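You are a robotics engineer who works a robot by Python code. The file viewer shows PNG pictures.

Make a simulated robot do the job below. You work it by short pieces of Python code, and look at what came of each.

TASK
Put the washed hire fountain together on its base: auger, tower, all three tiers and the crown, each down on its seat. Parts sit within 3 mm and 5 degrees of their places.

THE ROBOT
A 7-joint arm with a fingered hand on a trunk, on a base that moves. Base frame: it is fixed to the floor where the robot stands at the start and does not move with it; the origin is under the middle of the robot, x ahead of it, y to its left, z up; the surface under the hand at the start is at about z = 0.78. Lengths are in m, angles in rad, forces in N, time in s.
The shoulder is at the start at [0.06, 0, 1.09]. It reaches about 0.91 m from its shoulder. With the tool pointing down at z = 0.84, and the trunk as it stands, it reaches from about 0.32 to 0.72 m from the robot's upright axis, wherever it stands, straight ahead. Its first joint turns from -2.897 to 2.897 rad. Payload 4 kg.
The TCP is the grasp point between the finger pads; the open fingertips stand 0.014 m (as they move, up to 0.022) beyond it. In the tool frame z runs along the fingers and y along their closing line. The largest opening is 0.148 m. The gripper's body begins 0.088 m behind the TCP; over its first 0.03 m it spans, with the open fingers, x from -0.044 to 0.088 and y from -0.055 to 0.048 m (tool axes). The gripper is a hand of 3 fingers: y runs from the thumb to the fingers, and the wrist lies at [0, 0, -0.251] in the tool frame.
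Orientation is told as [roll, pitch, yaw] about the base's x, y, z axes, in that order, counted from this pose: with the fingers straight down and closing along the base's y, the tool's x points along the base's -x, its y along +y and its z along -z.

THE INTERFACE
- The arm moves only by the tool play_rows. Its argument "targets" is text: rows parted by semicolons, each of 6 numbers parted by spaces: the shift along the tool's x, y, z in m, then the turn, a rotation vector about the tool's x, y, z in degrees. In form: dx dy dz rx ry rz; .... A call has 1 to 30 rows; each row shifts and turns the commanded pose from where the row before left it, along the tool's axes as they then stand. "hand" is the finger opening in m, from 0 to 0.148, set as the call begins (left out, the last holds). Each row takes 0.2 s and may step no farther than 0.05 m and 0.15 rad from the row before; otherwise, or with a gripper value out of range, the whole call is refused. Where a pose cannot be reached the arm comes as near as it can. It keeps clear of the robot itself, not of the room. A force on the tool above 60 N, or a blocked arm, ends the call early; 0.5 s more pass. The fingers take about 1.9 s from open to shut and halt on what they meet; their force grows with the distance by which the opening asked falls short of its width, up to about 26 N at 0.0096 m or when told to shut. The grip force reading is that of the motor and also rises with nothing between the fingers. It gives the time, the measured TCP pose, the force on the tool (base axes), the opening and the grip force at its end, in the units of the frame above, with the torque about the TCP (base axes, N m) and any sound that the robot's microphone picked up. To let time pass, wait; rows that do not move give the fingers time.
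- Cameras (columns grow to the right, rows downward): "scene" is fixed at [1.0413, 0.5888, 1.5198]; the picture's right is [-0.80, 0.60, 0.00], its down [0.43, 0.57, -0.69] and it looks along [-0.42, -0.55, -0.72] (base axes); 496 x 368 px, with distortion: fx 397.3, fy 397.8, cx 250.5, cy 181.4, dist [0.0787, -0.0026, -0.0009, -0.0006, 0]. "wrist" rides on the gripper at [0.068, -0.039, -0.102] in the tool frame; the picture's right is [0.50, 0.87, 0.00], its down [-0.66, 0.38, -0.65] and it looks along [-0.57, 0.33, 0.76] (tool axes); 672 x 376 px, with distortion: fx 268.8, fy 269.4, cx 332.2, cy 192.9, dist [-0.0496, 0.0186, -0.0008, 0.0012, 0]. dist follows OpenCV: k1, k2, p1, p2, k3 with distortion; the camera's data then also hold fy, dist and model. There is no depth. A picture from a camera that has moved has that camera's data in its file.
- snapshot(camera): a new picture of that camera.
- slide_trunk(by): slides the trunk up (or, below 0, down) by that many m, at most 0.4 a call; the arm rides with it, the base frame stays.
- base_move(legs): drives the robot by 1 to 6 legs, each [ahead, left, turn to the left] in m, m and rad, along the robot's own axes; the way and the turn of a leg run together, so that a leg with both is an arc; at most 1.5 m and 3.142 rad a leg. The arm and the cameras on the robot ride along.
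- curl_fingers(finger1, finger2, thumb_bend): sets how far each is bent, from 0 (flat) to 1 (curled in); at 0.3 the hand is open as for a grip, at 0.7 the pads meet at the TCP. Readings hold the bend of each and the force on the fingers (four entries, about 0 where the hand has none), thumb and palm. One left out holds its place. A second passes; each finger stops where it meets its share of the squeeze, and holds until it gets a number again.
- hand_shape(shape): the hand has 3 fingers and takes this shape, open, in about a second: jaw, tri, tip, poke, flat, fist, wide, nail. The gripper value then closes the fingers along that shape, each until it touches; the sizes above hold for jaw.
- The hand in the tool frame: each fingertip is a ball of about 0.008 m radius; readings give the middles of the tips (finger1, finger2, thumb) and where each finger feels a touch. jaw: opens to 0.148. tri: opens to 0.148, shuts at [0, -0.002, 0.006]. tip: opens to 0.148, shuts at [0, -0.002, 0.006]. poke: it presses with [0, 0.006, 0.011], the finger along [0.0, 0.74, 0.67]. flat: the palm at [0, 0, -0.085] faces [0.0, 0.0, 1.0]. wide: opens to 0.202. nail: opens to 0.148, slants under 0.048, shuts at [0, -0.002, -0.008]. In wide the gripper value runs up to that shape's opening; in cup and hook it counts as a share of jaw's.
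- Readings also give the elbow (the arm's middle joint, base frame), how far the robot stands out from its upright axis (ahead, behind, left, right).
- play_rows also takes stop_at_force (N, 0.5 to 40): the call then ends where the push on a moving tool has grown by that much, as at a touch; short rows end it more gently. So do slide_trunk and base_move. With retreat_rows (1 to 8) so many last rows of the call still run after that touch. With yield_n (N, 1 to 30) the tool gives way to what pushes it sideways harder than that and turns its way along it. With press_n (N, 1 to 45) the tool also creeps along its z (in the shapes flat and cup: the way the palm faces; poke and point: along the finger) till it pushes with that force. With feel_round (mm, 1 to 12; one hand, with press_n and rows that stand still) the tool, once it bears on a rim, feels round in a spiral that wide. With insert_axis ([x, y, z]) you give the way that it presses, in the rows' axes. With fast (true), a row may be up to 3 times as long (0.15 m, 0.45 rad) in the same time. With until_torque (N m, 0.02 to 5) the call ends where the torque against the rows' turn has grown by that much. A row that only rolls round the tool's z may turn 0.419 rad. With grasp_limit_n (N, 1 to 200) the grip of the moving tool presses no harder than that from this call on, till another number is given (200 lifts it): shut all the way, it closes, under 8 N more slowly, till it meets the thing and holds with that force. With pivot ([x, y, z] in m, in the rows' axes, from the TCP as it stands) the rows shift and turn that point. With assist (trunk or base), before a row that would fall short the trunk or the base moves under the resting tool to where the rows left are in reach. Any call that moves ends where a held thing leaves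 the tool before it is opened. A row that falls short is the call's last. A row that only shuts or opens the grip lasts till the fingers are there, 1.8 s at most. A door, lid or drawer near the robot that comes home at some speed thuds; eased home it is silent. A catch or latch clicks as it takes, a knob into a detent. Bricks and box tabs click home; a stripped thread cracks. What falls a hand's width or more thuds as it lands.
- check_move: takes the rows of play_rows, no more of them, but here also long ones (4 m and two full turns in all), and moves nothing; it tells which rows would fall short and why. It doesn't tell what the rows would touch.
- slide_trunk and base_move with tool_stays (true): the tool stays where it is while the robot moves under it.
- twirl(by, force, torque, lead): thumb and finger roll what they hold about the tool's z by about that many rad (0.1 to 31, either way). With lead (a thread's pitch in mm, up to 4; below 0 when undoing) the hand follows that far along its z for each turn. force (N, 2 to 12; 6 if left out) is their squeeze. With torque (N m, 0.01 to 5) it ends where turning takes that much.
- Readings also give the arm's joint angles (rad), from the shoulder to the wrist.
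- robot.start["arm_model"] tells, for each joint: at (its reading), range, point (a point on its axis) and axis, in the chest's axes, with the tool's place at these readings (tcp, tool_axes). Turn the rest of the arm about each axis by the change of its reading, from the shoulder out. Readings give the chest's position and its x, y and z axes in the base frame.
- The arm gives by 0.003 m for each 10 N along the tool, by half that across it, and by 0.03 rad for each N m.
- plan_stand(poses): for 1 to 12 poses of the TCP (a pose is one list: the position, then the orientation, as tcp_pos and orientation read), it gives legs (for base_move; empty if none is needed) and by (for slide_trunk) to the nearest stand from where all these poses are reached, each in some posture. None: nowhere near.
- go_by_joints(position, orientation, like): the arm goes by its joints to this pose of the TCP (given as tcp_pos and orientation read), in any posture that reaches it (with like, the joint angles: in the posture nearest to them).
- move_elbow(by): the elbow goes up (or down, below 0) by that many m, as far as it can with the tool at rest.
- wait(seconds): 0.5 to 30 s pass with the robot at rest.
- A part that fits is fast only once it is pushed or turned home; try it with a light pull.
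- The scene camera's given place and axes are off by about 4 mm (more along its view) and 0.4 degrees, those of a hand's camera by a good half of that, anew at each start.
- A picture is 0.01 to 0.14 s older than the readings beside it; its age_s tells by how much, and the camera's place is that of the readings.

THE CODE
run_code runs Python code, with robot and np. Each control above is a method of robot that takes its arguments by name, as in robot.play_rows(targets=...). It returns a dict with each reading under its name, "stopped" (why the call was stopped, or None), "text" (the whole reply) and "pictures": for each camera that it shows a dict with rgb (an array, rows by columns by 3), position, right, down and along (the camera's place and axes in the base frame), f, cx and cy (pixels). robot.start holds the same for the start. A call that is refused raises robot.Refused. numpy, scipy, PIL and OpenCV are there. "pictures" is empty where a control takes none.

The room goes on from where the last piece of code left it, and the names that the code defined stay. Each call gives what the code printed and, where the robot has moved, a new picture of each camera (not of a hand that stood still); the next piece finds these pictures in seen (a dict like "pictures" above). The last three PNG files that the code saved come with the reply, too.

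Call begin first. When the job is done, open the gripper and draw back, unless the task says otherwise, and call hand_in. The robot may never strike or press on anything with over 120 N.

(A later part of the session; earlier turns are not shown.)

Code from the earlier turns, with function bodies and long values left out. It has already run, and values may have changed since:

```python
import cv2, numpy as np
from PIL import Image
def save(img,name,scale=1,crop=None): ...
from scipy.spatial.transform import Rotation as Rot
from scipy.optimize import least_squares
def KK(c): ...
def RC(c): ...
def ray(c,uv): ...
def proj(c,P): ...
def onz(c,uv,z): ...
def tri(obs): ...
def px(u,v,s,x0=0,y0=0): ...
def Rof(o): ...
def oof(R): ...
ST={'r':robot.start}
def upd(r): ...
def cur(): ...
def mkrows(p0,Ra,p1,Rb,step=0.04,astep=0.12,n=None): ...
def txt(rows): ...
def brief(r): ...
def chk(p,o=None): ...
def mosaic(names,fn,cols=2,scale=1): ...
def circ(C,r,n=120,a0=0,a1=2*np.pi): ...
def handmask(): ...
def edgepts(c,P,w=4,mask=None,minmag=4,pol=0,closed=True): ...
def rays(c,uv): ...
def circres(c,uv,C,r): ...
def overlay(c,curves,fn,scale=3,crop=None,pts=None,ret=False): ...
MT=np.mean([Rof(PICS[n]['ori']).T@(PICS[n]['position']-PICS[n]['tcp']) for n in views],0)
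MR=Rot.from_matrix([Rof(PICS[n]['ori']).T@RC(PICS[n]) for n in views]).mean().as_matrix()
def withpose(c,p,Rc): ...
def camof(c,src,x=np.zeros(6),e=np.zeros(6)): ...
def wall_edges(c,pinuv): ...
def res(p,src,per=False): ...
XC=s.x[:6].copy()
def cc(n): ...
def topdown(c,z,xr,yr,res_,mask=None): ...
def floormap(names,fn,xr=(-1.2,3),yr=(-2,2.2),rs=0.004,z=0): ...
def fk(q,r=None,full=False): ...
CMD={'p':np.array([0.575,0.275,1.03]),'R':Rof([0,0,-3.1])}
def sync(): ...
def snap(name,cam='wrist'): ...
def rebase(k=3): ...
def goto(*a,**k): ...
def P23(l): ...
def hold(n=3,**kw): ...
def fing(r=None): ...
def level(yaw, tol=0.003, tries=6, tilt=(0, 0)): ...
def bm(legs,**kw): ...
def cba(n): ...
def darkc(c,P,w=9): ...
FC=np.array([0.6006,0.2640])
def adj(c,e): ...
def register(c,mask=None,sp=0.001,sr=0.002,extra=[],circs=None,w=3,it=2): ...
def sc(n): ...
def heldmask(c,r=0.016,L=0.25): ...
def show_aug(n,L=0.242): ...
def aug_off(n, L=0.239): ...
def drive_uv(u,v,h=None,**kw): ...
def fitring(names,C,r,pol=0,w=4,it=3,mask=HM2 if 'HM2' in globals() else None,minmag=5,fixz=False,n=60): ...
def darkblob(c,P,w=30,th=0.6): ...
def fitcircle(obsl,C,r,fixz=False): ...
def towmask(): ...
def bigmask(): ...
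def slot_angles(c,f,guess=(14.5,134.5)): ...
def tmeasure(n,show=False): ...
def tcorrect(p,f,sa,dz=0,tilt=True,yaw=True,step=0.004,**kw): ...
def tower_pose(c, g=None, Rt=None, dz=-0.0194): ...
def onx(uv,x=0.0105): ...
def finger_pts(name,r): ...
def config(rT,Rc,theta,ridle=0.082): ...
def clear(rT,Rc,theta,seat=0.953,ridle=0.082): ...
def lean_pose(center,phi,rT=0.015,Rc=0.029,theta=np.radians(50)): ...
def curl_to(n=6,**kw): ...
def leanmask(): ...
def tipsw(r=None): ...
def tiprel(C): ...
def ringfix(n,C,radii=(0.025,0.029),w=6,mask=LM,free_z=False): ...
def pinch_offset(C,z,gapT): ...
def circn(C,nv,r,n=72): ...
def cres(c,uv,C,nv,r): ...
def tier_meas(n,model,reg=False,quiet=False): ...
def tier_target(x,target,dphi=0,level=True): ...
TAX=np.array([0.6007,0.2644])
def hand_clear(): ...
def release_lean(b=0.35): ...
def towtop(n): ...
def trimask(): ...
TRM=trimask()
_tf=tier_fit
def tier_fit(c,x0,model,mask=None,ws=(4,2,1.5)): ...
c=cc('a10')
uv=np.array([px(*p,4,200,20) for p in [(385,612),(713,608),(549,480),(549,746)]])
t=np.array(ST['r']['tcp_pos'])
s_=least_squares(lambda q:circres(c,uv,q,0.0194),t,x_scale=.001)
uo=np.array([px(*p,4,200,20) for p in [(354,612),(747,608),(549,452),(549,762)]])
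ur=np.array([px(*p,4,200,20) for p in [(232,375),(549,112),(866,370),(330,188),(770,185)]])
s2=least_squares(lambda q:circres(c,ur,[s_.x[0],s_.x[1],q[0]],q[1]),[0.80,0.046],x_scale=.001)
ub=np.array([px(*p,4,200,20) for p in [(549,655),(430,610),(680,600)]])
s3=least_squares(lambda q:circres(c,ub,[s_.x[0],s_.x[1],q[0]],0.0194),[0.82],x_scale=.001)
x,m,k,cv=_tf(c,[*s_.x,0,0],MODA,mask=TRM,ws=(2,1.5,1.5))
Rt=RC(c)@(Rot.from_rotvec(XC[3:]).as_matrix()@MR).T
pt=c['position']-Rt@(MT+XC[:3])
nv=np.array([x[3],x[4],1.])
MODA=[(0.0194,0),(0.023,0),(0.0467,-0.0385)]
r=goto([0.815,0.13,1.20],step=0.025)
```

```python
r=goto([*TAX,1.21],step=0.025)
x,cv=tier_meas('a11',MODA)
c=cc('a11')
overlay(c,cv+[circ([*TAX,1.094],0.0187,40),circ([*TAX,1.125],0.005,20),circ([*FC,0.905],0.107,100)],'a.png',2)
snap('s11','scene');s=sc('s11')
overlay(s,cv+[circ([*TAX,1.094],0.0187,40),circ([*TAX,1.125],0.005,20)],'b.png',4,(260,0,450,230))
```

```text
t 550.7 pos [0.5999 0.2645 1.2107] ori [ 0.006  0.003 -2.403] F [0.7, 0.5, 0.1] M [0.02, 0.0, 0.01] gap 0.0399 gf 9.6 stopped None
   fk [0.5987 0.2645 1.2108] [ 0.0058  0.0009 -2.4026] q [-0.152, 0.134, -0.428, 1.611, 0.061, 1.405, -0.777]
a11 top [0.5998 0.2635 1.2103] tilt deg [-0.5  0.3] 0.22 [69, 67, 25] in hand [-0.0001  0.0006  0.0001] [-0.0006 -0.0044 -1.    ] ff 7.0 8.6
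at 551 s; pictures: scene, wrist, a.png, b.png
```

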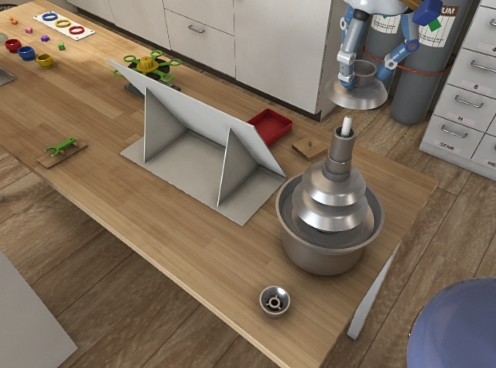

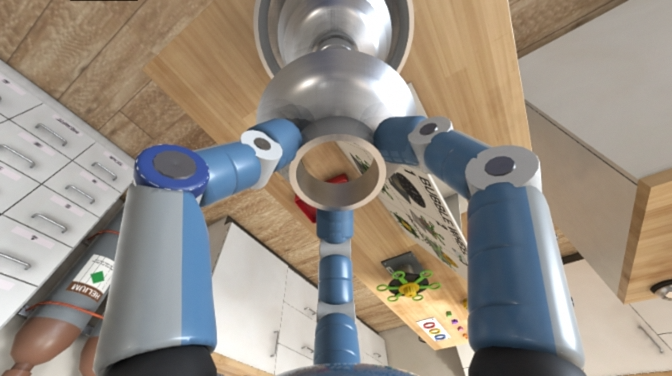

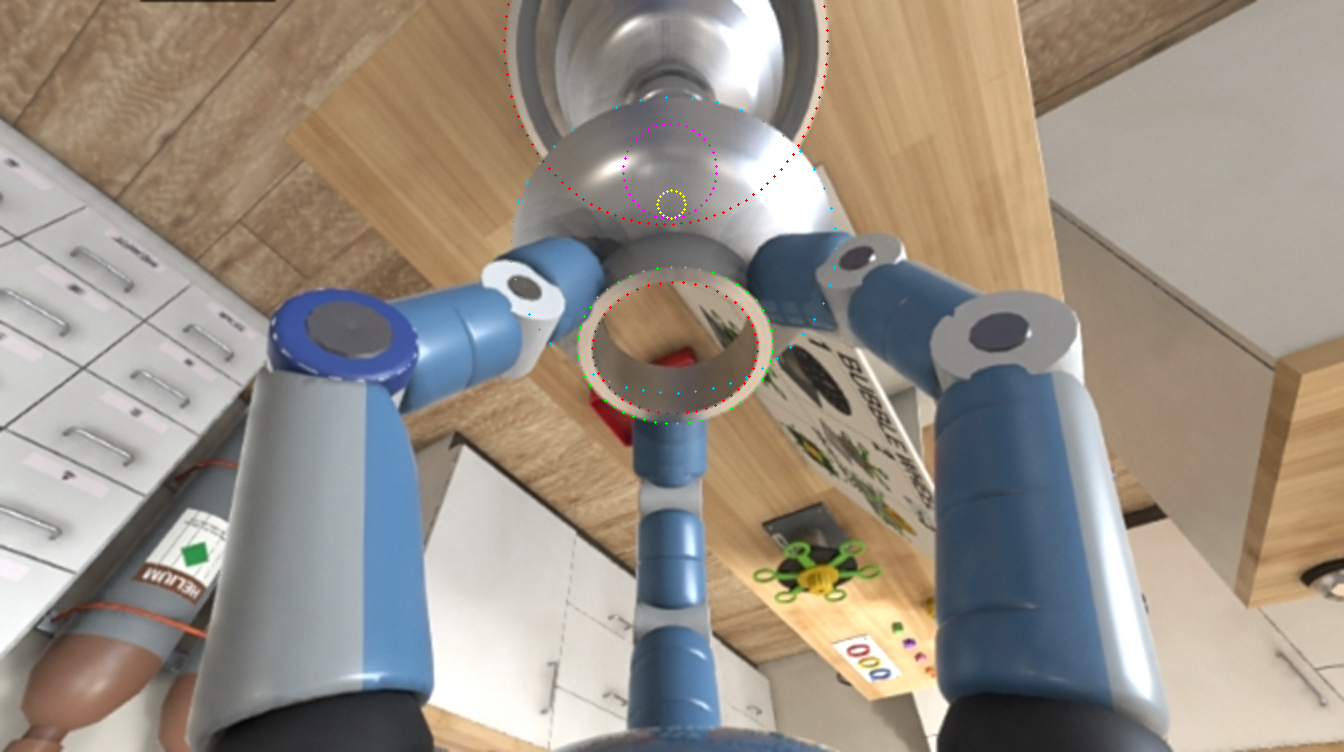

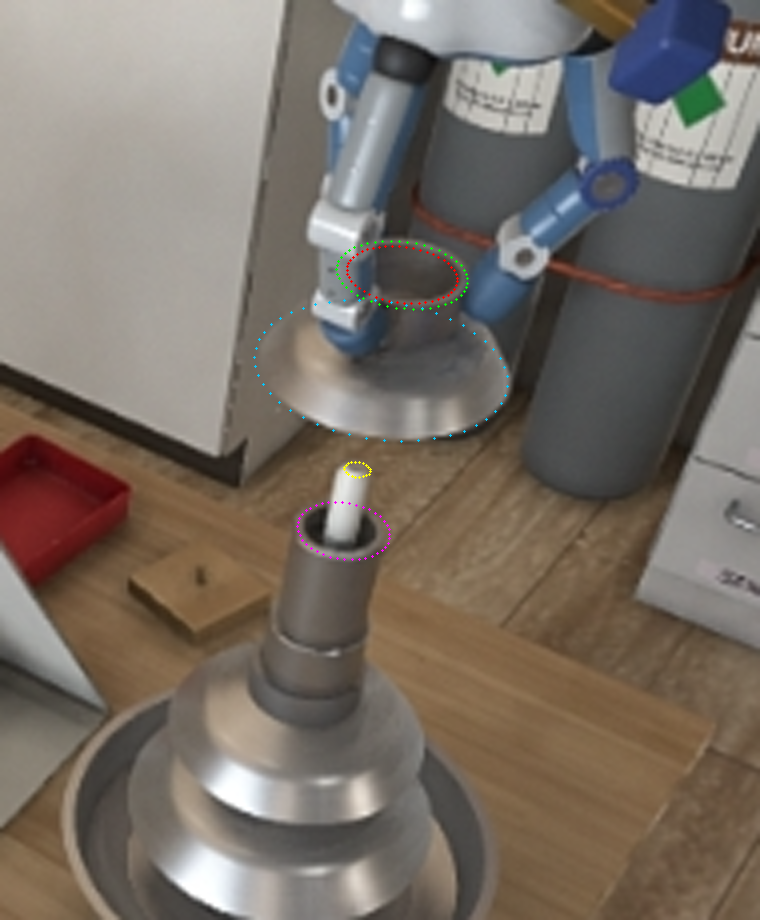

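```python
d=np.array([0.0238,0.0746]);d/=np.linalg.norm(d)
r=goto([*(TAX-0.06*d),1.19],step=0.02)
snap('a12');c=cc('a12')
TM=TRM.copy().astype(np.uint8);cv2.ellipse(TM,(337,120),(85,76),0,0,360,1,-1);TM=TM.astype(bool)
def towtop2(c,mask,z=1.0945):
    p=np.r_[TAX,z]
    for w in(3,2,1.5):
        E=edgepts(c,circ(p,0.015,60),w=w,mask=mask,minmag=5)[0]
        s_=least_squares(lambda q:circres(c,E,q,0.015),p,x_scale=0.001,loss='soft_l1',f_scale=0.3);p=s_.x
    return p,np.median(abs(s_.fun)),len(E)
overlay(c,[circ([*TAX,1.094],0.0187,40),circ([*TAX,1.094],0.015,40),circ([*TAX,1.125],0.005,20),circ([*FC,0.905],0.107,100)],'a.png',4,(220,0,460,160))
```

```text
t 552.0 pos [0.5817 0.2069 1.1899] ori [ 0.002  0.002 -2.403] F [-0.3, -0.7, -0.2] M [-0.01, 0.01, -0.01] gap 0.0399 gf 8.5 stopped None
   fk [0.5823 0.2064 1.1896] [ 0.0018  0.0027 -2.4029] q [-0.061, 0.332, -0.436, 1.429, 0.143, 1.412, -0.871]
at 552 s; pictures: scene, wrist, a.png
```

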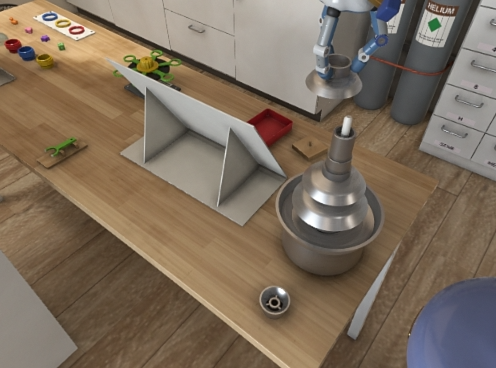

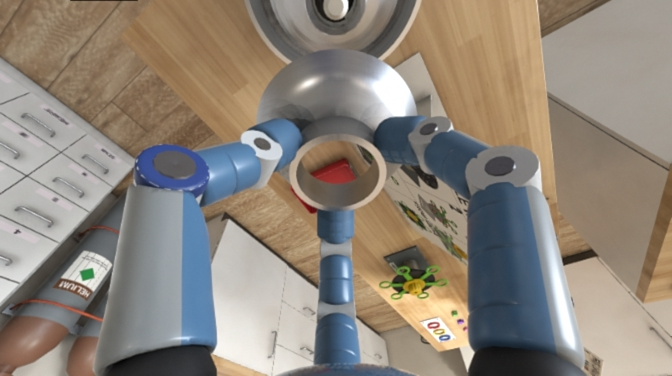

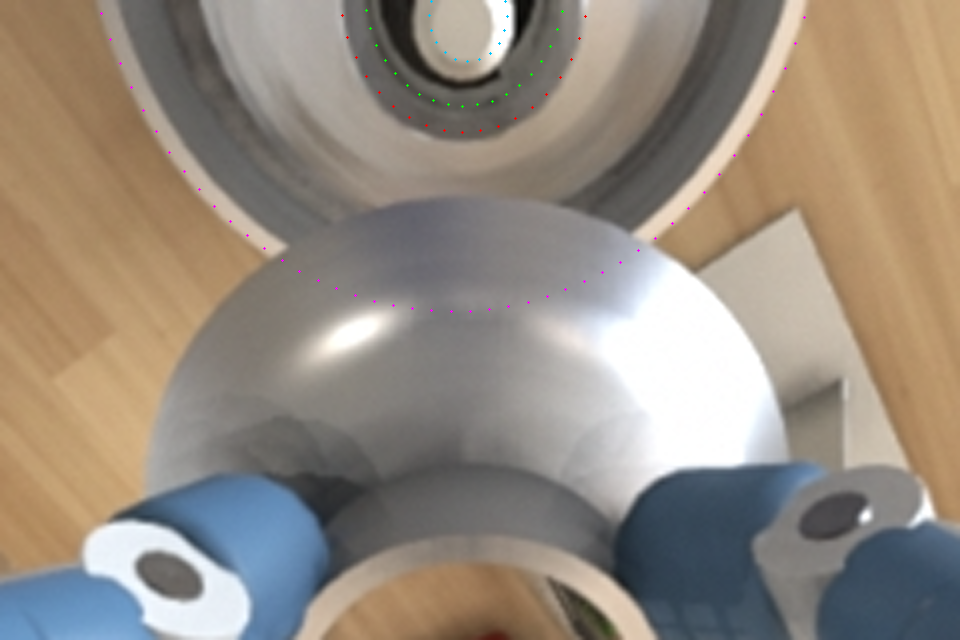

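```python
r=goto([*TAX,1.19],step=0.015,quiet=True)
x,cv=tier_meas('a13',MODA)
p,R=tier_target(x,[*TAX,1.15],level=False)
r=goto(p,R,step=0.008,stop_at_force=2.5)
x,cv=tier_meas('a14',MODA)
if not r['stopped']:
    p,R=tier_target(x,[*TAX,1.122],level=False)
    r=goto(p,R,step=0.005,stop_at_force=2.5)
    x,cv=tier_meas('a15',MODA);c=cc('a15')
    A=overlay(c,cv[:1]+[circ([*TAX,1.094],0.0187,40),circ([*TAX,1.094],0.015,40),circ([*TAX,1.125],0.005,20)],None,8,(277,100,397,220),ret=True)
    Image.fromarray(A).save('a.png')
```

```text
a13 top [0.6001 0.2633 1.1905] tilt deg [0.1 0.9] 0.21 [70, 66, 24] in hand [0.     0.0007 0.0001] [ 0.0061 -0.0061 -1.    ] ff 7.7 8.3
t 555.4 pos [0.6004 0.2648 1.1489] ori [ 0.004 -0.004 -2.404] F [0.2, 0.1, -0.5] M [0.03, 0.01, 0.04] gap 0.0399 gf 9.2 stopped None
   fk [0.5994 0.2644 1.1483] [ 0.0034 -0.0044 -2.4027] q [-0.143, 0.162, -0.412, 1.772, 0.068, 1.216, -0.782]
a14 top [0.6006 0.2636 1.1488] tilt deg [0.1 0.6] 0.21 [70, 66, 27] in hand [0.0001 0.0007 0.    ] [ 0.0057 -0.0046 -1.    ] ff 7.7 8.2
t 557.0 pos [0.6014 0.2662 1.1228] ori [ 0.001 -0.003 -2.403] F [-0.2, -0.7, 0.1] M [0.05, 0.02, 0.03] gap 0.0399 gf 9.3 stopped None
   fk [0.6001 0.2662 1.1217] [ 0.0017 -0.0015 -2.4041] q [-0.138, 0.182, -0.407, 1.833, 0.079, 1.14, -0.789]
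a15 top [0.6011 0.2651 1.1221] tilt deg [0.  0.6] 0.17 [72, 66, 29] in hand [0.     0.0007 0.0001] [ 0.0051 -0.0049 -1.    ] ff 7.7 8.3
at 557 s; pictures: scene, wrist, a.png
```

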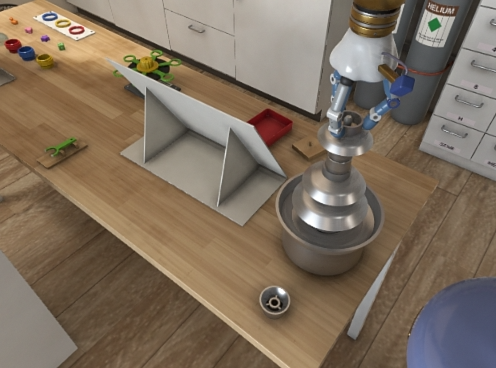

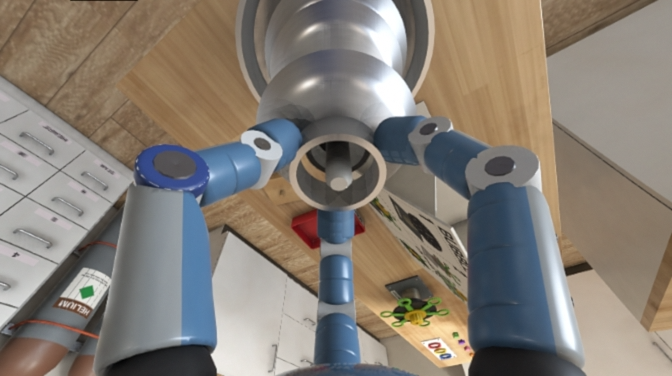

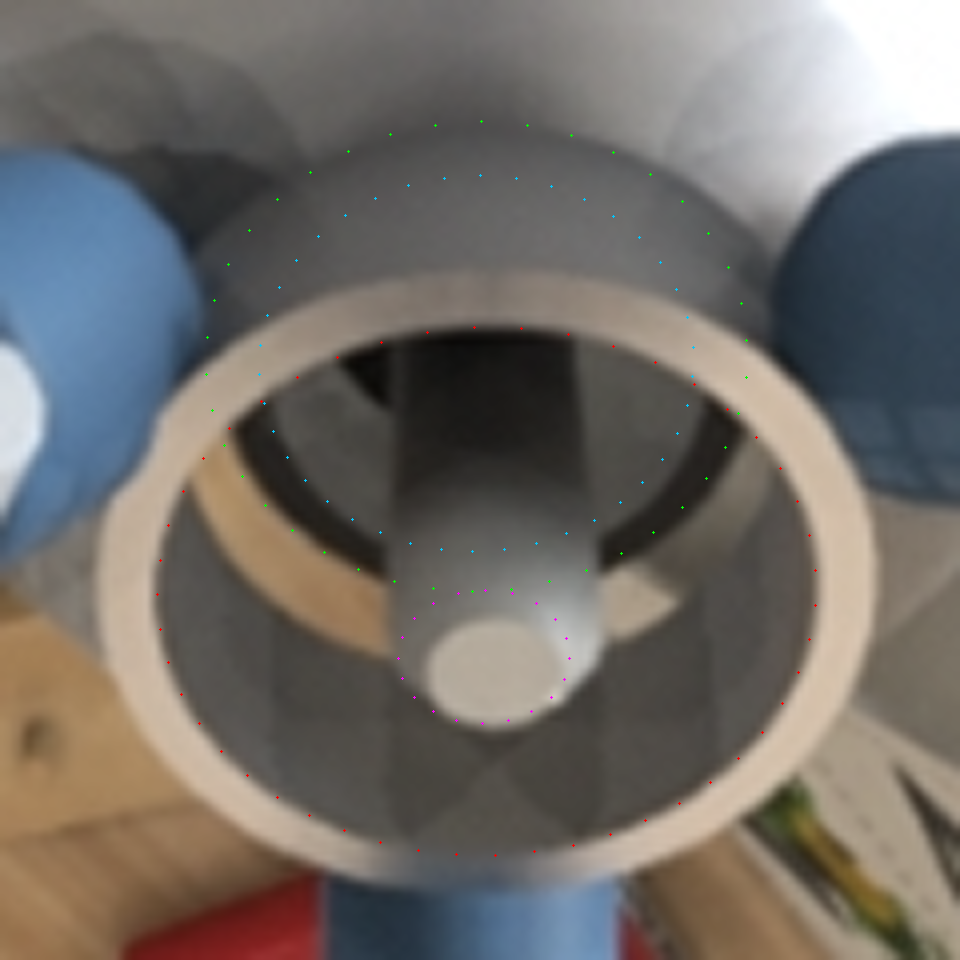

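```python
def boremask(c,x):
    M=np.ones(c['rgb'].shape[:2],np.uint8)
    P=proj(c,circ(x[:3],0.0185,40));cv2.fillPoly(M,[np.round(P).astype(np.int32)],0)
    M[:,323:355]=1
    return M.astype(bool)
def towrel(n,x,z=1.0945):
    c=cc(n);M=boremask(c,x);p=np.array(TAX)
    for w in (2,1.5,1.5):
        E=edgepts(c,circ([*p,z],0.015,200),w=w,mask=M,minmag=3)[0]
        s_=least_squares(lambda q:circres(c,E,[*q,z],0.015),p,x_scale=.001,loss='soft_l1',f_scale=.3);p=s_.x
    return p,np.median(abs(s_.fun)),len(E),E
for z in (1.093,1.094,1.095):
    p,m,k,E=towrel('a15',x,z);print(z,p,m,k,'tier-tower',x[:2]-p)
overlay(c,[circ([*p,1.095],0.015,40),circ([*p,1.095],0.0177,40)],'a.png',8,(277,100,397,220),pts=E)
```

```text
1.093 [0.6009 0.2621] 0.07259927037453295 50 tier-tower [0.0001 0.003 ]
1.094 [0.6012 0.2629] 0.03979489584413372 50 tier-tower [-0.0001  0.0022]
1.095 [0.6014 0.2637] 0.048179739320121207 49 tier-tower [-0.0003  0.0014]
at 557 s; pictures: a.png
```

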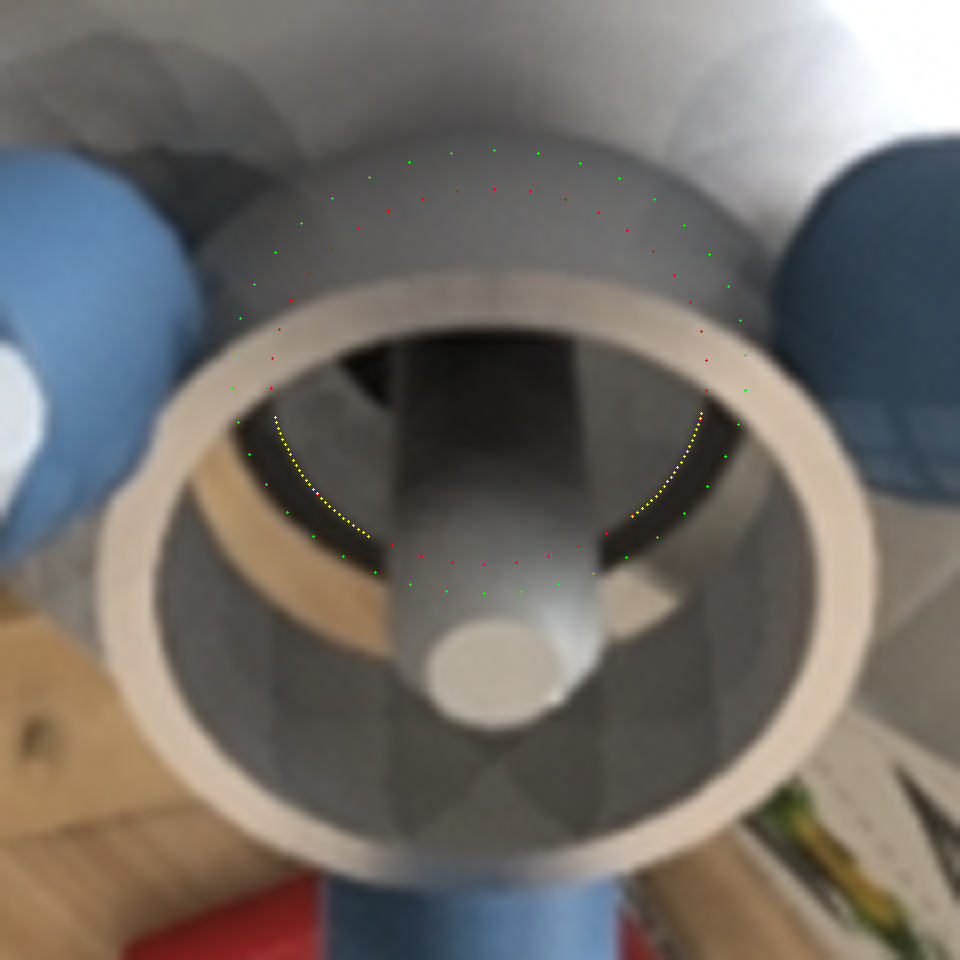

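```python
r=goto(CMD['p']+[0,-0.0014,-0.005],step=0.003,stop_at_force=2.5)
x,cv=tier_meas('a16',MODA)
for z in (1.094,1.095):
    p,m,k,E=towrel('a16',x,z);print(z,p,m,k,'tier-tower',x[:2]-p)
c=cc('a16')
overlay(c,[circ([*p,1.095],0.015,40),circ([*p,1.095],0.0177,40),circ(x[:3]-[0,0,0.019],0.0194,40)],'a.png',8,(277,100,397,220),pts=E)
```

```text
t 557.9 pos [0.601  0.2646 1.1172] ori [ 0.003 -0.003 -2.403] F [0.2, -0.4, -0.8] M [-0.01, 0.01, 0.0] gap 0.0399 gf 9.3 stopped None
   fk [0.6008 0.2633 1.1168] [ 0.0029 -0.0031 -2.4033] q [-0.136, 0.194, -0.405, 1.834, 0.084, 1.126, -0.792]
a16 top [0.6012 0.2627 1.1167] tilt deg [0.1 0.6] 0.18 [70, 66, 29] in hand [0.     0.0007 0.0001] [ 0.0053 -0.0048 -1.    ] ff 7.8 8.2
1.094 [0.6008 0.263 ] 0.04361982798022253 54 tier-tower [ 0.0004 -0.0003]
1.095 [0.601  0.2639] 0.07148658175700831 53 tier-tower [ 0.0002 -0.0012]
at 558 s; pictures: scene, wrist, a.png
```

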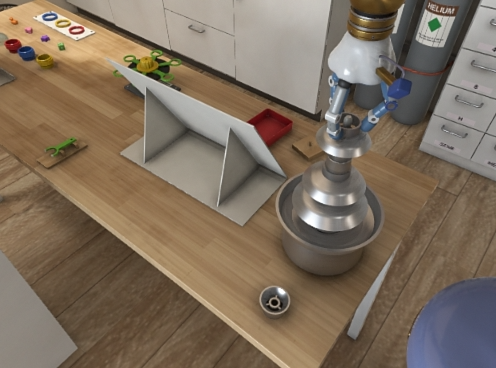

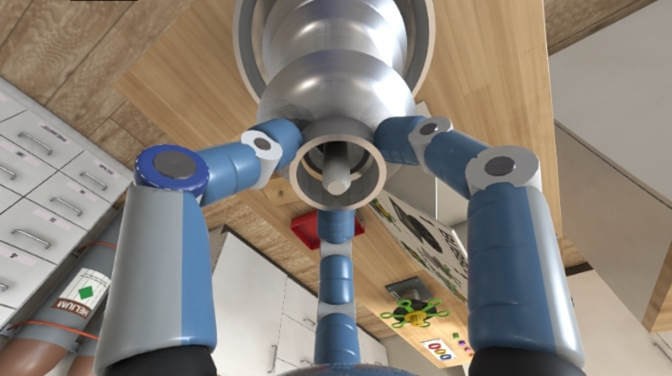

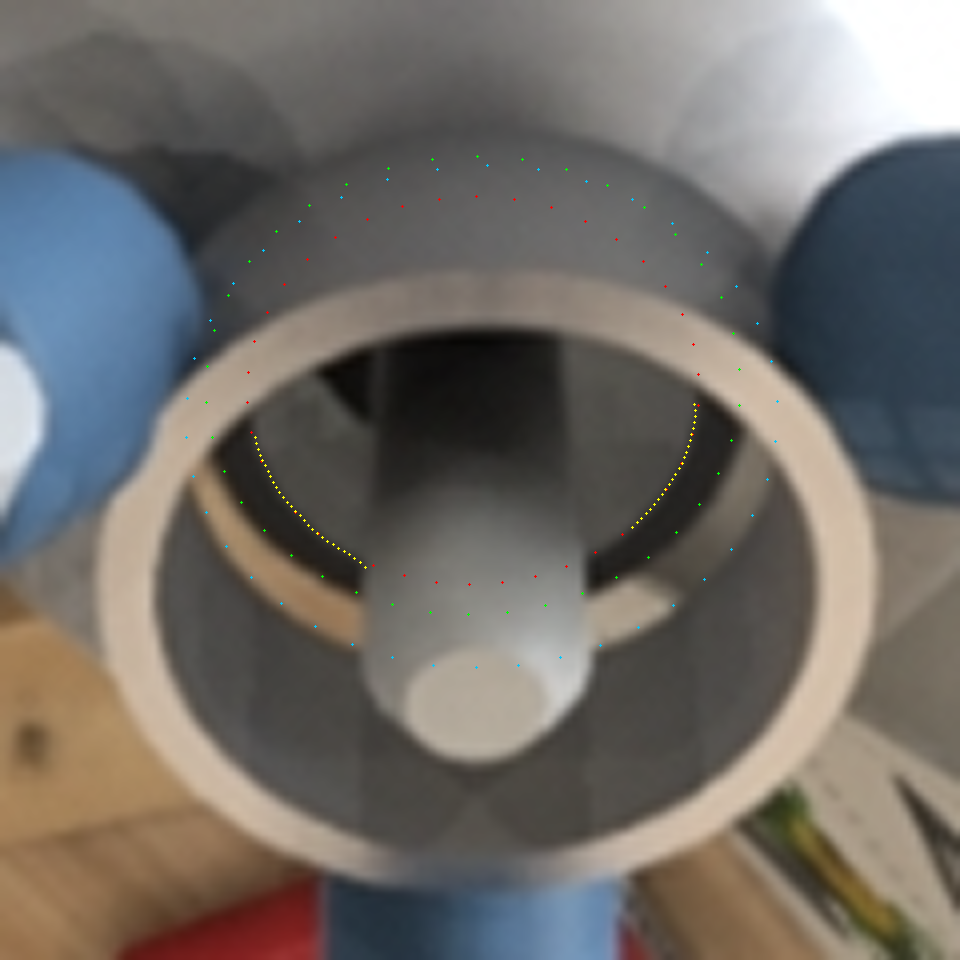

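```python
r=goto(CMD['p']+[-0.0003,0.0005,-0.014],step=0.002,stop_at_force=2.5)
r=hold(3);print(r['mean force'],r['finger forces'])
x,cv=tier_meas('a17',MODA)
for z in (1.094,1.095):
    p,m,k,E=towrel('a17',x,z);print(z,p,m,k,'tier-tower',x[:2]-p)
c=cc('a17')
overlay(c,[circ([*p,1.095],0.015,40),circ([*p,1.095],0.0177,40)],'a.png',8,(277,100,397,220),pts=E)
```

```text
SYNC 
t 559.5 pos [0.6002 0.2647 1.1101] ori [ 0.003 -0.003 -2.403] F [-0.5, -0.7, 0.2] M [0.02, 0.01, -0.05] gap 0.0402 gf 9.0 stopped stopped in row 6: the force on the tool changed by as much as was asked; the commanded pose now lies on the row's line, as far along as the tool got
   fk [0.6003 0.2643 1.1099] [ 0.003  -0.0028 -2.4026] q [-0.133, 0.197, -0.403, 1.852, 0.086, 1.105, -0.796]
[-0.09, -0.78, -0.97] [7.4, 7.5, 0.0, 0.0, 8.0, 0.0]
a17 top [0.6014 0.2635 1.1113] tilt deg [0.1 0.8] 0.2 [67, 66, 28] in hand [-0.0002  0.0008  0.0001] [ 0.0073 -0.0058 -1.    ] ff 7.5 8.0
1.094 [0.6015 0.263 ] 0.06587191840230143 66 tier-tower [-0.0001  0.0004]
1.095 [0.6017 0.2639] 0.042651032037517855 64 tier-tower [-0.0003 -0.0004]
at 561 s; pictures: scene, wrist, a.png
```

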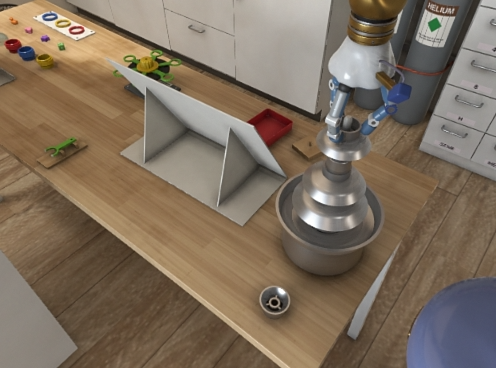

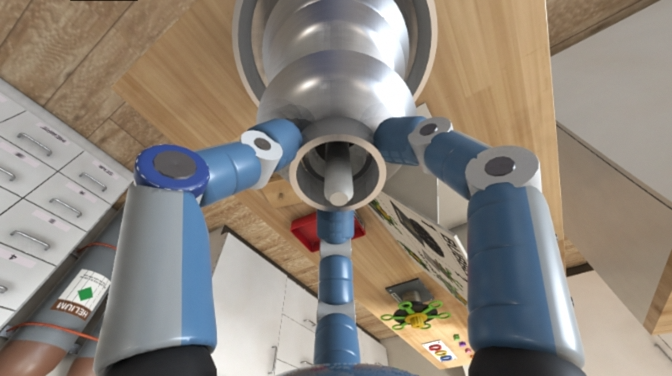

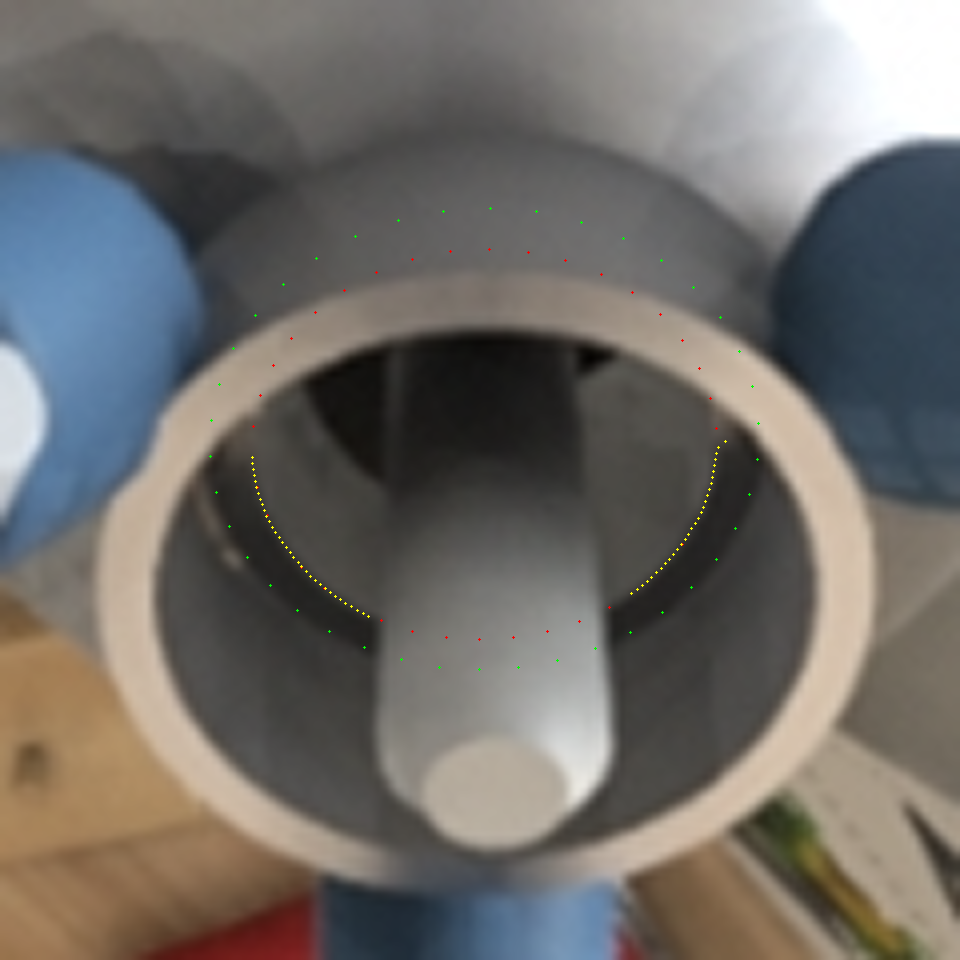

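```python
for i in range(6):
    z=ST['r']['tcp_pos'][2]
    dz=max(-0.012,1.068-z)
    if dz>-0.001:break
    r=goto(CMD['p']+[0,0,dz],step=0.002,stop_at_force=3,quiet=True)
    r=hold(3);F=np.array(r['mean force']);print(i,r['tcp_pos'],F,r['finger forces'])
    if F[2]>2.0:break
    if np.linalg.norm(F[:2])>1.5:
        r=goto(CMD['p']+np.r_[F[:2]*0.0002,0],quiet=True)
x,cv=tier_meas('a18',MODA)
c=cc('a18')
overlay(c,[circ([*TAX,1.095],0.015,40)],'a.png',6,(257,80,417,260))
```

```text
0 [0.6008, 0.2652, 1.1001] [ 0.3  -1.22 -0.54] [7.4, 7.8, 0.1, 0.1, 8.0, 0.1]
1 [0.6009, 0.2659, 1.088] [-0.54 -0.98 -0.18] [7.6, 7.5, 0.0, 0.0, 8.0, 0.0]
2 [0.6007, 0.2641, 1.0754] [ 0.06 -0.43 -0.57] [7.8, 7.2, 0.1, 0.0, 8.0, 0.0]
3 [0.5995, 0.2649, 1.068] [ 0.31 -1.28 -0.11] [7.8, 7.8, 0.1, 0.1, 7.7, 0.0]
a18 top [0.6001 0.2634 1.0675] tilt deg [-0.1 -0.1] 0.28 [30, 43, 18] in hand [-0.0004  0.0012  0.0005] [-0.0056  0.0024 -1.    ] ff 7.8 7.7
at 570 s; pictures: scene, wrist, a.png
```

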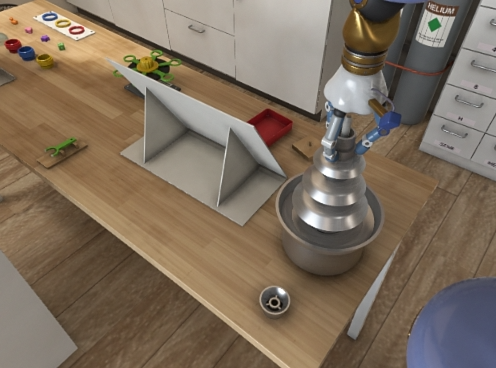

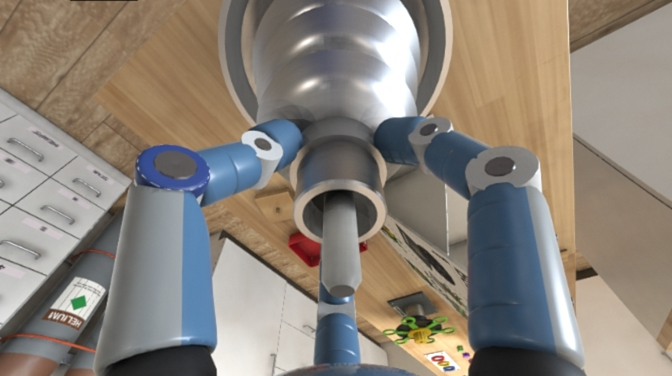

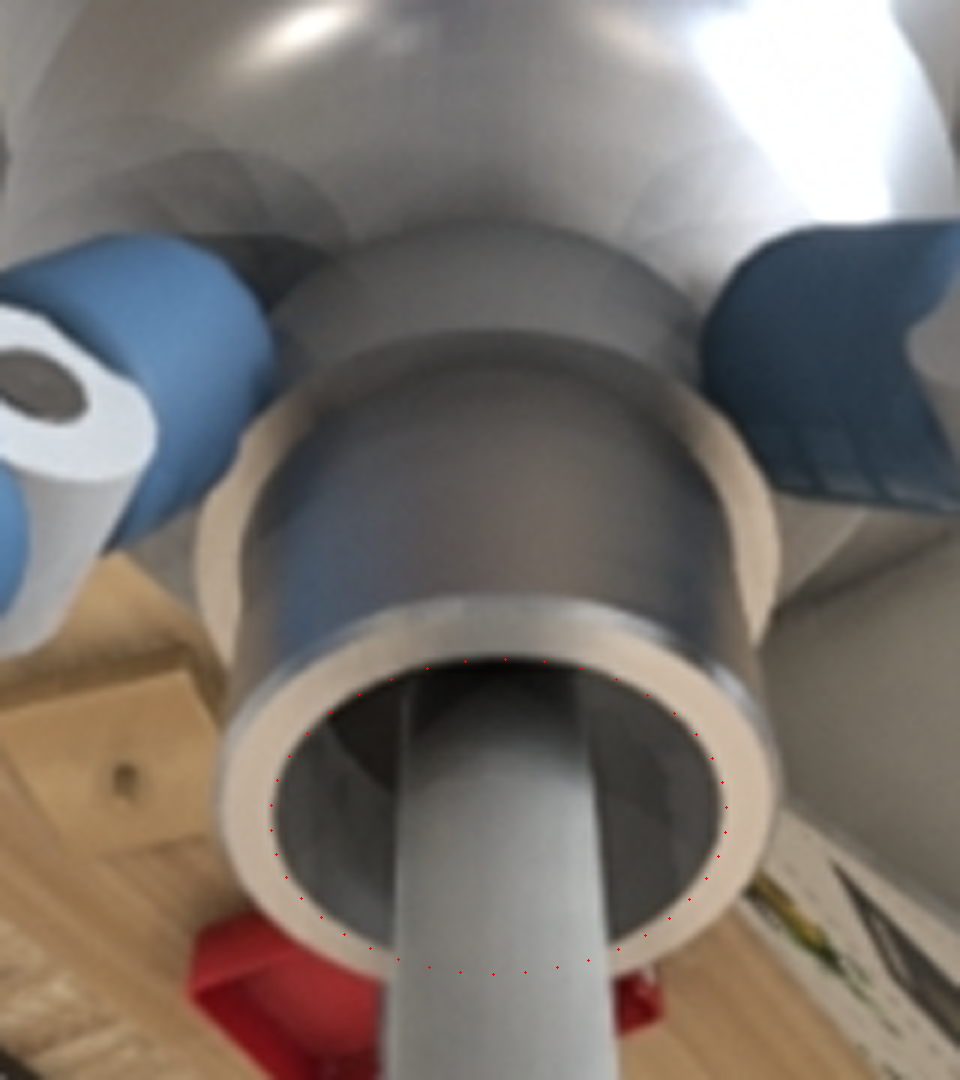

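```python
for i in range(3):
    r=goto(CMD['p']+[0,0,-0.008],step=0.001,stop_at_force=3,quiet=True)
    r=hold(3);F=np.array(r['mean force']);print(i,r['tcp_pos'],F,r['finger forces'],r['moment'])
    if F[2]>1.5 or r['tcp_pos'][2]<1.058:break
x,cv=tier_meas('a19',MODA)
```

```text
SYNC 
t 572.5 pos [0.6009 0.2644 1.0634] ori [ 0.003 -0.003 -2.403] F [-0.9, -0.8, 1.1] M [0.0, 0.05, -0.01] gap 0.0397 gf 8.9 stopped stopped in row 8: the force on the tool changed by as much as was asked; the commanded pose now lies on the row's line, as far along as the tool got
   fk [0.6004 0.265  1.0626] [ 0.001  -0.0033 -2.4027] q [-0.117, 0.257, -0.389, 1.934, 0.115, 0.969, -0.82]
0 [0.6009, 0.2644, 1.0634] [-0.95 -1.06  0.59] [7.7, 8.0, 0.1, 0.1, 8.0, 0.0] [-0.03, 0.03, -0.01]
SYNC 
t 574.2 pos [0.601  0.2644 1.0633] ori [ 0.003 -0.003 -2.403] F [-0.7, -1.7, 0.9] M [0.03, 0.07, -0.01] gap 0.0399 gf 9.7 stopped stopped in row 3: the force on the tool changed by as much as was asked; the commanded pose now lies on the row's line, as far along as the tool got
   fk [0.6004 0.265  1.0626] [ 0.001  -0.0033 -2.4027] q [-0.117, 0.257, -0.389, 1.934, 0.115, 0.969, -0.82]
1 [0.6009, 0.2644, 1.0633] [-0.73 -1.4   1.03] [8.1, 8.3, 0.0, 0.0, 8.2, 0.0] [-0.04, 0.0, -0.01]
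SYNC 
t 576.3 pos [0.6007 0.2641 1.0632] ori [ 0.003 -0.003 -2.403] F [-0.1, 0.0, 1.0] M [0.0, -0.02, -0.02] gap 0.0399 gf 9.3 stopped stopped in row 4: the force on the tool changed by as much as was asked; the commanded pose now lies on the row's line, as far along as the tool got
   fk [0.6    0.2643 1.0628] [ 0.0028 -0.0032 -2.4036] q [-0.115, 0.258, -0.389, 1.932, 0.117, 0.969, -0.822]
2 [0.6001, 0.266, 1.0628] [ 0.57 -1.37  1.29] [8.5, 8.7, 0.0, 0.0, 7.8, 0.0] [0.0, 0.0, 0.02]
a19 top [0.6004 0.2637 1.063 ] tilt deg [0.  0.2] 0.31 [28, 42, 18] in hand [-0.0002  0.001  -0.0005] [ 0.      0.0005 -1.    ] ff 8.7 7.8
at 577 s; pictures: scene, wrist
```

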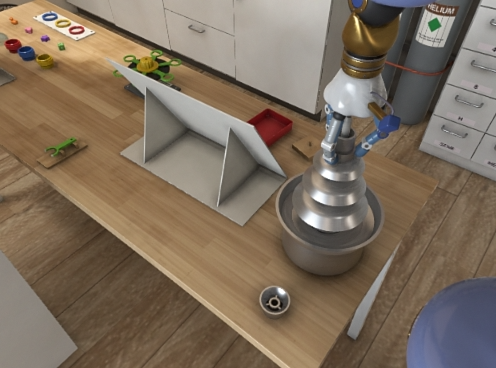

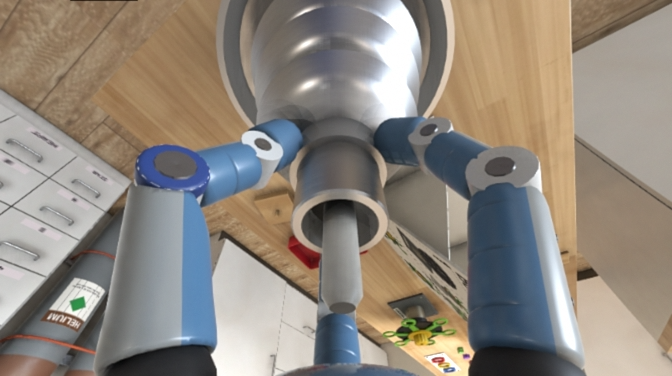

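```python
r=hold(4,hand=0.056);brief(r);print(r['finger forces'])
r=goto(CMD['p']+[0,0,0.004],quiet=True)
r=hold(4,hand=0.08);brief(r);print(r['finger forces'])
r=goto(CMD['p']+[0,0,0.04],step=0.008,stop_at_force=4)
if not r['stopped']:
    r=goto([*CMD['p'][:2],1.18],step=0.015)
snap('a20');c=cc('a20')
overlay(c,[circ([*TAX,1.063],0.023,40),circ([*TAX,1.063-0.0385],0.0467,60),circ([*TAX,1.0945],0.015,40)],'a.png',5,(240,0,440,200))
```

```text
t 578.7 pos [0.5998 0.2663 1.0625] ori [ 0.003 -0.003 -2.403] F [-0.3, -0.2, 0.5] M [-0.03, -0.01, 0.01] gap 0.0549 gf 0.1 stopped None
[0.0, 0.0, 0.0, 0.1, 0.1, 0.0]
t 580.6 pos [0.5997 0.2659 1.0662] ori [ 0.003 -0.003 -2.403] F [0.3, -0.5, -0.1] M [-0.02, 0.02, -0.01] gap 0.0799 gf 0.0 stopped None
[0.0, 0.0, 0.1, 0.1, 0.1, 0.0]
t 582.7 pos [0.6004 0.2647 1.1078] ori [ 0.003 -0.005 -2.403] F [-0.4, 0.2, -0.4] M [-0.03, -0.01, -0.02] gap 0.0799 gf 0.1 stopped None
   fk [0.5999 0.2645 1.1069] [ 0.0036 -0.0044 -2.4035] q [-0.122, 0.199, -0.391, 1.859, 0.084, 1.094, -0.794]
t 584.0 pos [0.601  0.2653 1.1806] ori [ 0.003 -0.005 -2.403] F [0.6, -0.1, -0.3] M [-0.01, 0.0, -0.01] gap 0.0799 gf 0.0 stopped None
   fk [0.6012 0.2643 1.1799] [ 0.0039 -0.0046 -2.4035] q [-0.126, 0.141, -0.386, 1.696, 0.054, 1.309, -0.764]
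at 584 s; pictures: scene, wrist, a.png
```

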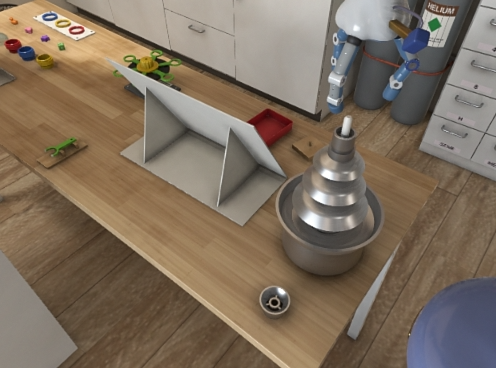

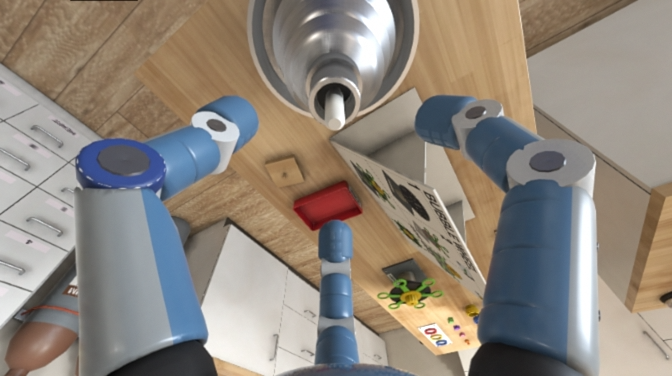

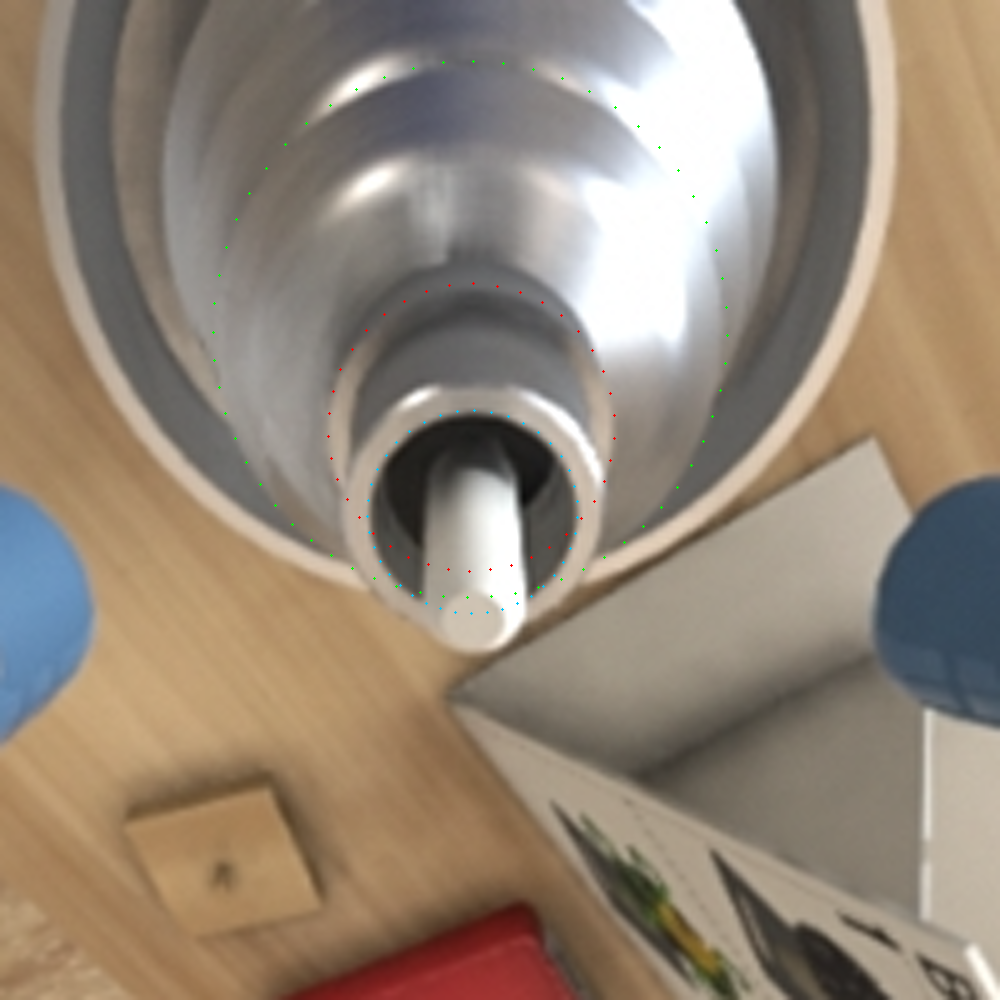

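```python
r=goto([0.783,0.325,1.18],[0,0,-2.40],step=0.03,quiet=True)
r=goto([0.783,0.325,0.90],step=0.025,stop_at_force=None) if False else goto([0.783,0.325,0.95],step=0.025)
snap('k0')
r=goto([0.783,0.325,0.875],step=0.015)
snap('k1');c=cc('k1')
q=proj(c,np.array([[0.783,0.325,0.80]]))[0];print(q)
overlay(c,[],'a.png',6,(q[0]-80,q[1]-70,q[0]+80,q[1]+70))
```

```text
t 588.4 pos [0.7835 0.3274 0.9503] ori [-0.001  0.001 -2.397] F [0.3, 0.9, 0.4] M [-0.04, -0.02, -0.01] gap 0.08 gf 0.1 stopped None
   fk [0.7823 0.3263 0.948 ] [-0.0017  0.0002 -2.3958] q [-0.391, 0.433, -0.148, 2.087, 0.105, 0.63, -0.33]
t 589.8 pos [0.7844 0.3292 0.8756] ori [ 0.001 -0.001 -2.396] F [0.5, -0.2, -0.2] M [-0.01, 0.01, 0.0] gap 0.08 gf 0.1 stopped None
   fk [0.7832 0.3277 0.8751] [-0.001   0.0009 -2.3956] q [-0.356, 0.611, -0.103, 2.1, 0.141, 0.438, -0.358]
[334.7552 113.8826]
at 590 s; pictures: scene, wrist, a.png
```

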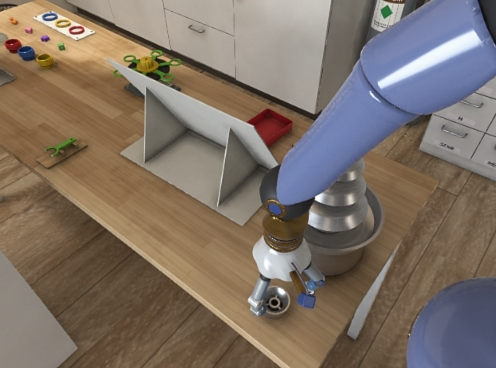

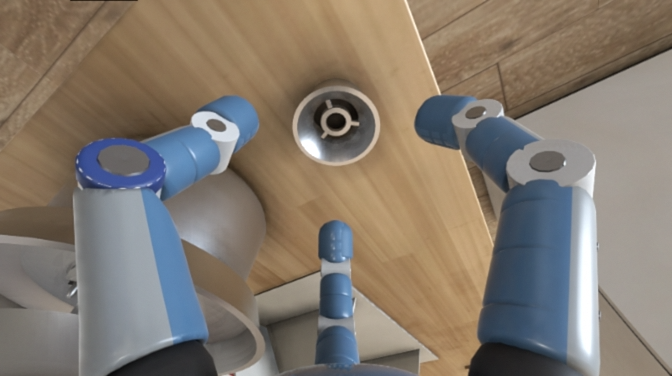

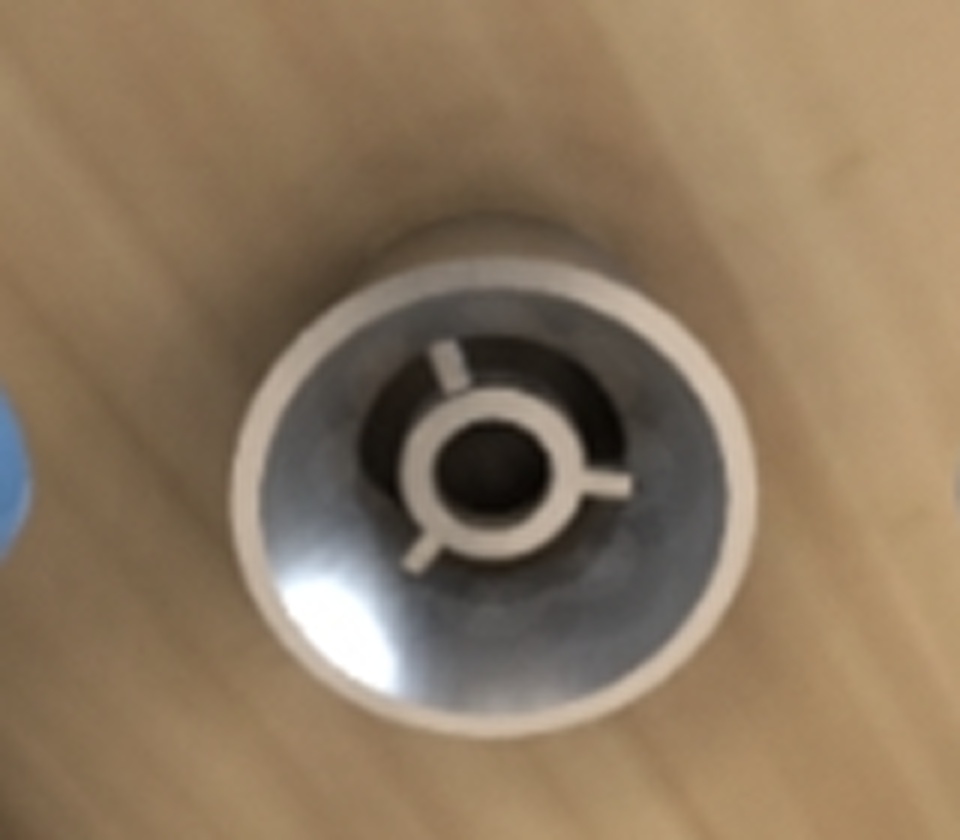

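```python
sync()
r=goto([0.83,0.33,0.875],step=0.02,quiet=True);snap('k2')
r=goto([0.825,0.40,0.86],step=0.02,quiet=True);snap('k3')
r=goto([0.80,0.33,0.90],[0,0,-3.1],step=0.02,quiet=False);snap('k4')
ims=[]
for n in ['k1','k2','k3','k4']:
    c=cc(n);q=proj(c,np.array([[0.783,0.325,0.80]]))[0];x0=int(q[0]-60);y0=max(int(q[1]-60),0);print(n,x0,y0)
    ims.append(overlay(c,[],None,5,(x0,y0,x0+120,y0+120),ret=True))
mosaic(ims,'a.png')
```

```text
t 593.6 pos [0.8    0.3287 0.9006] ori [-0.003  0.005 -3.104] F [0.0, 0.3, -1.1] M [0.03, 0.01, 0.0] gap 0.08 gf 0.0 stopped None
   fk [0.7987 0.3276 0.8998] [-0.0045  0.0052 -3.105 ] q [-0.546, 0.578, -0.295, 2.073, 0.33, 0.536, 0.218]
k1 274 53
k2 216 70
k3 254 148
k4 266 54
at 594 s; pictures: scene, wrist, a.png
```

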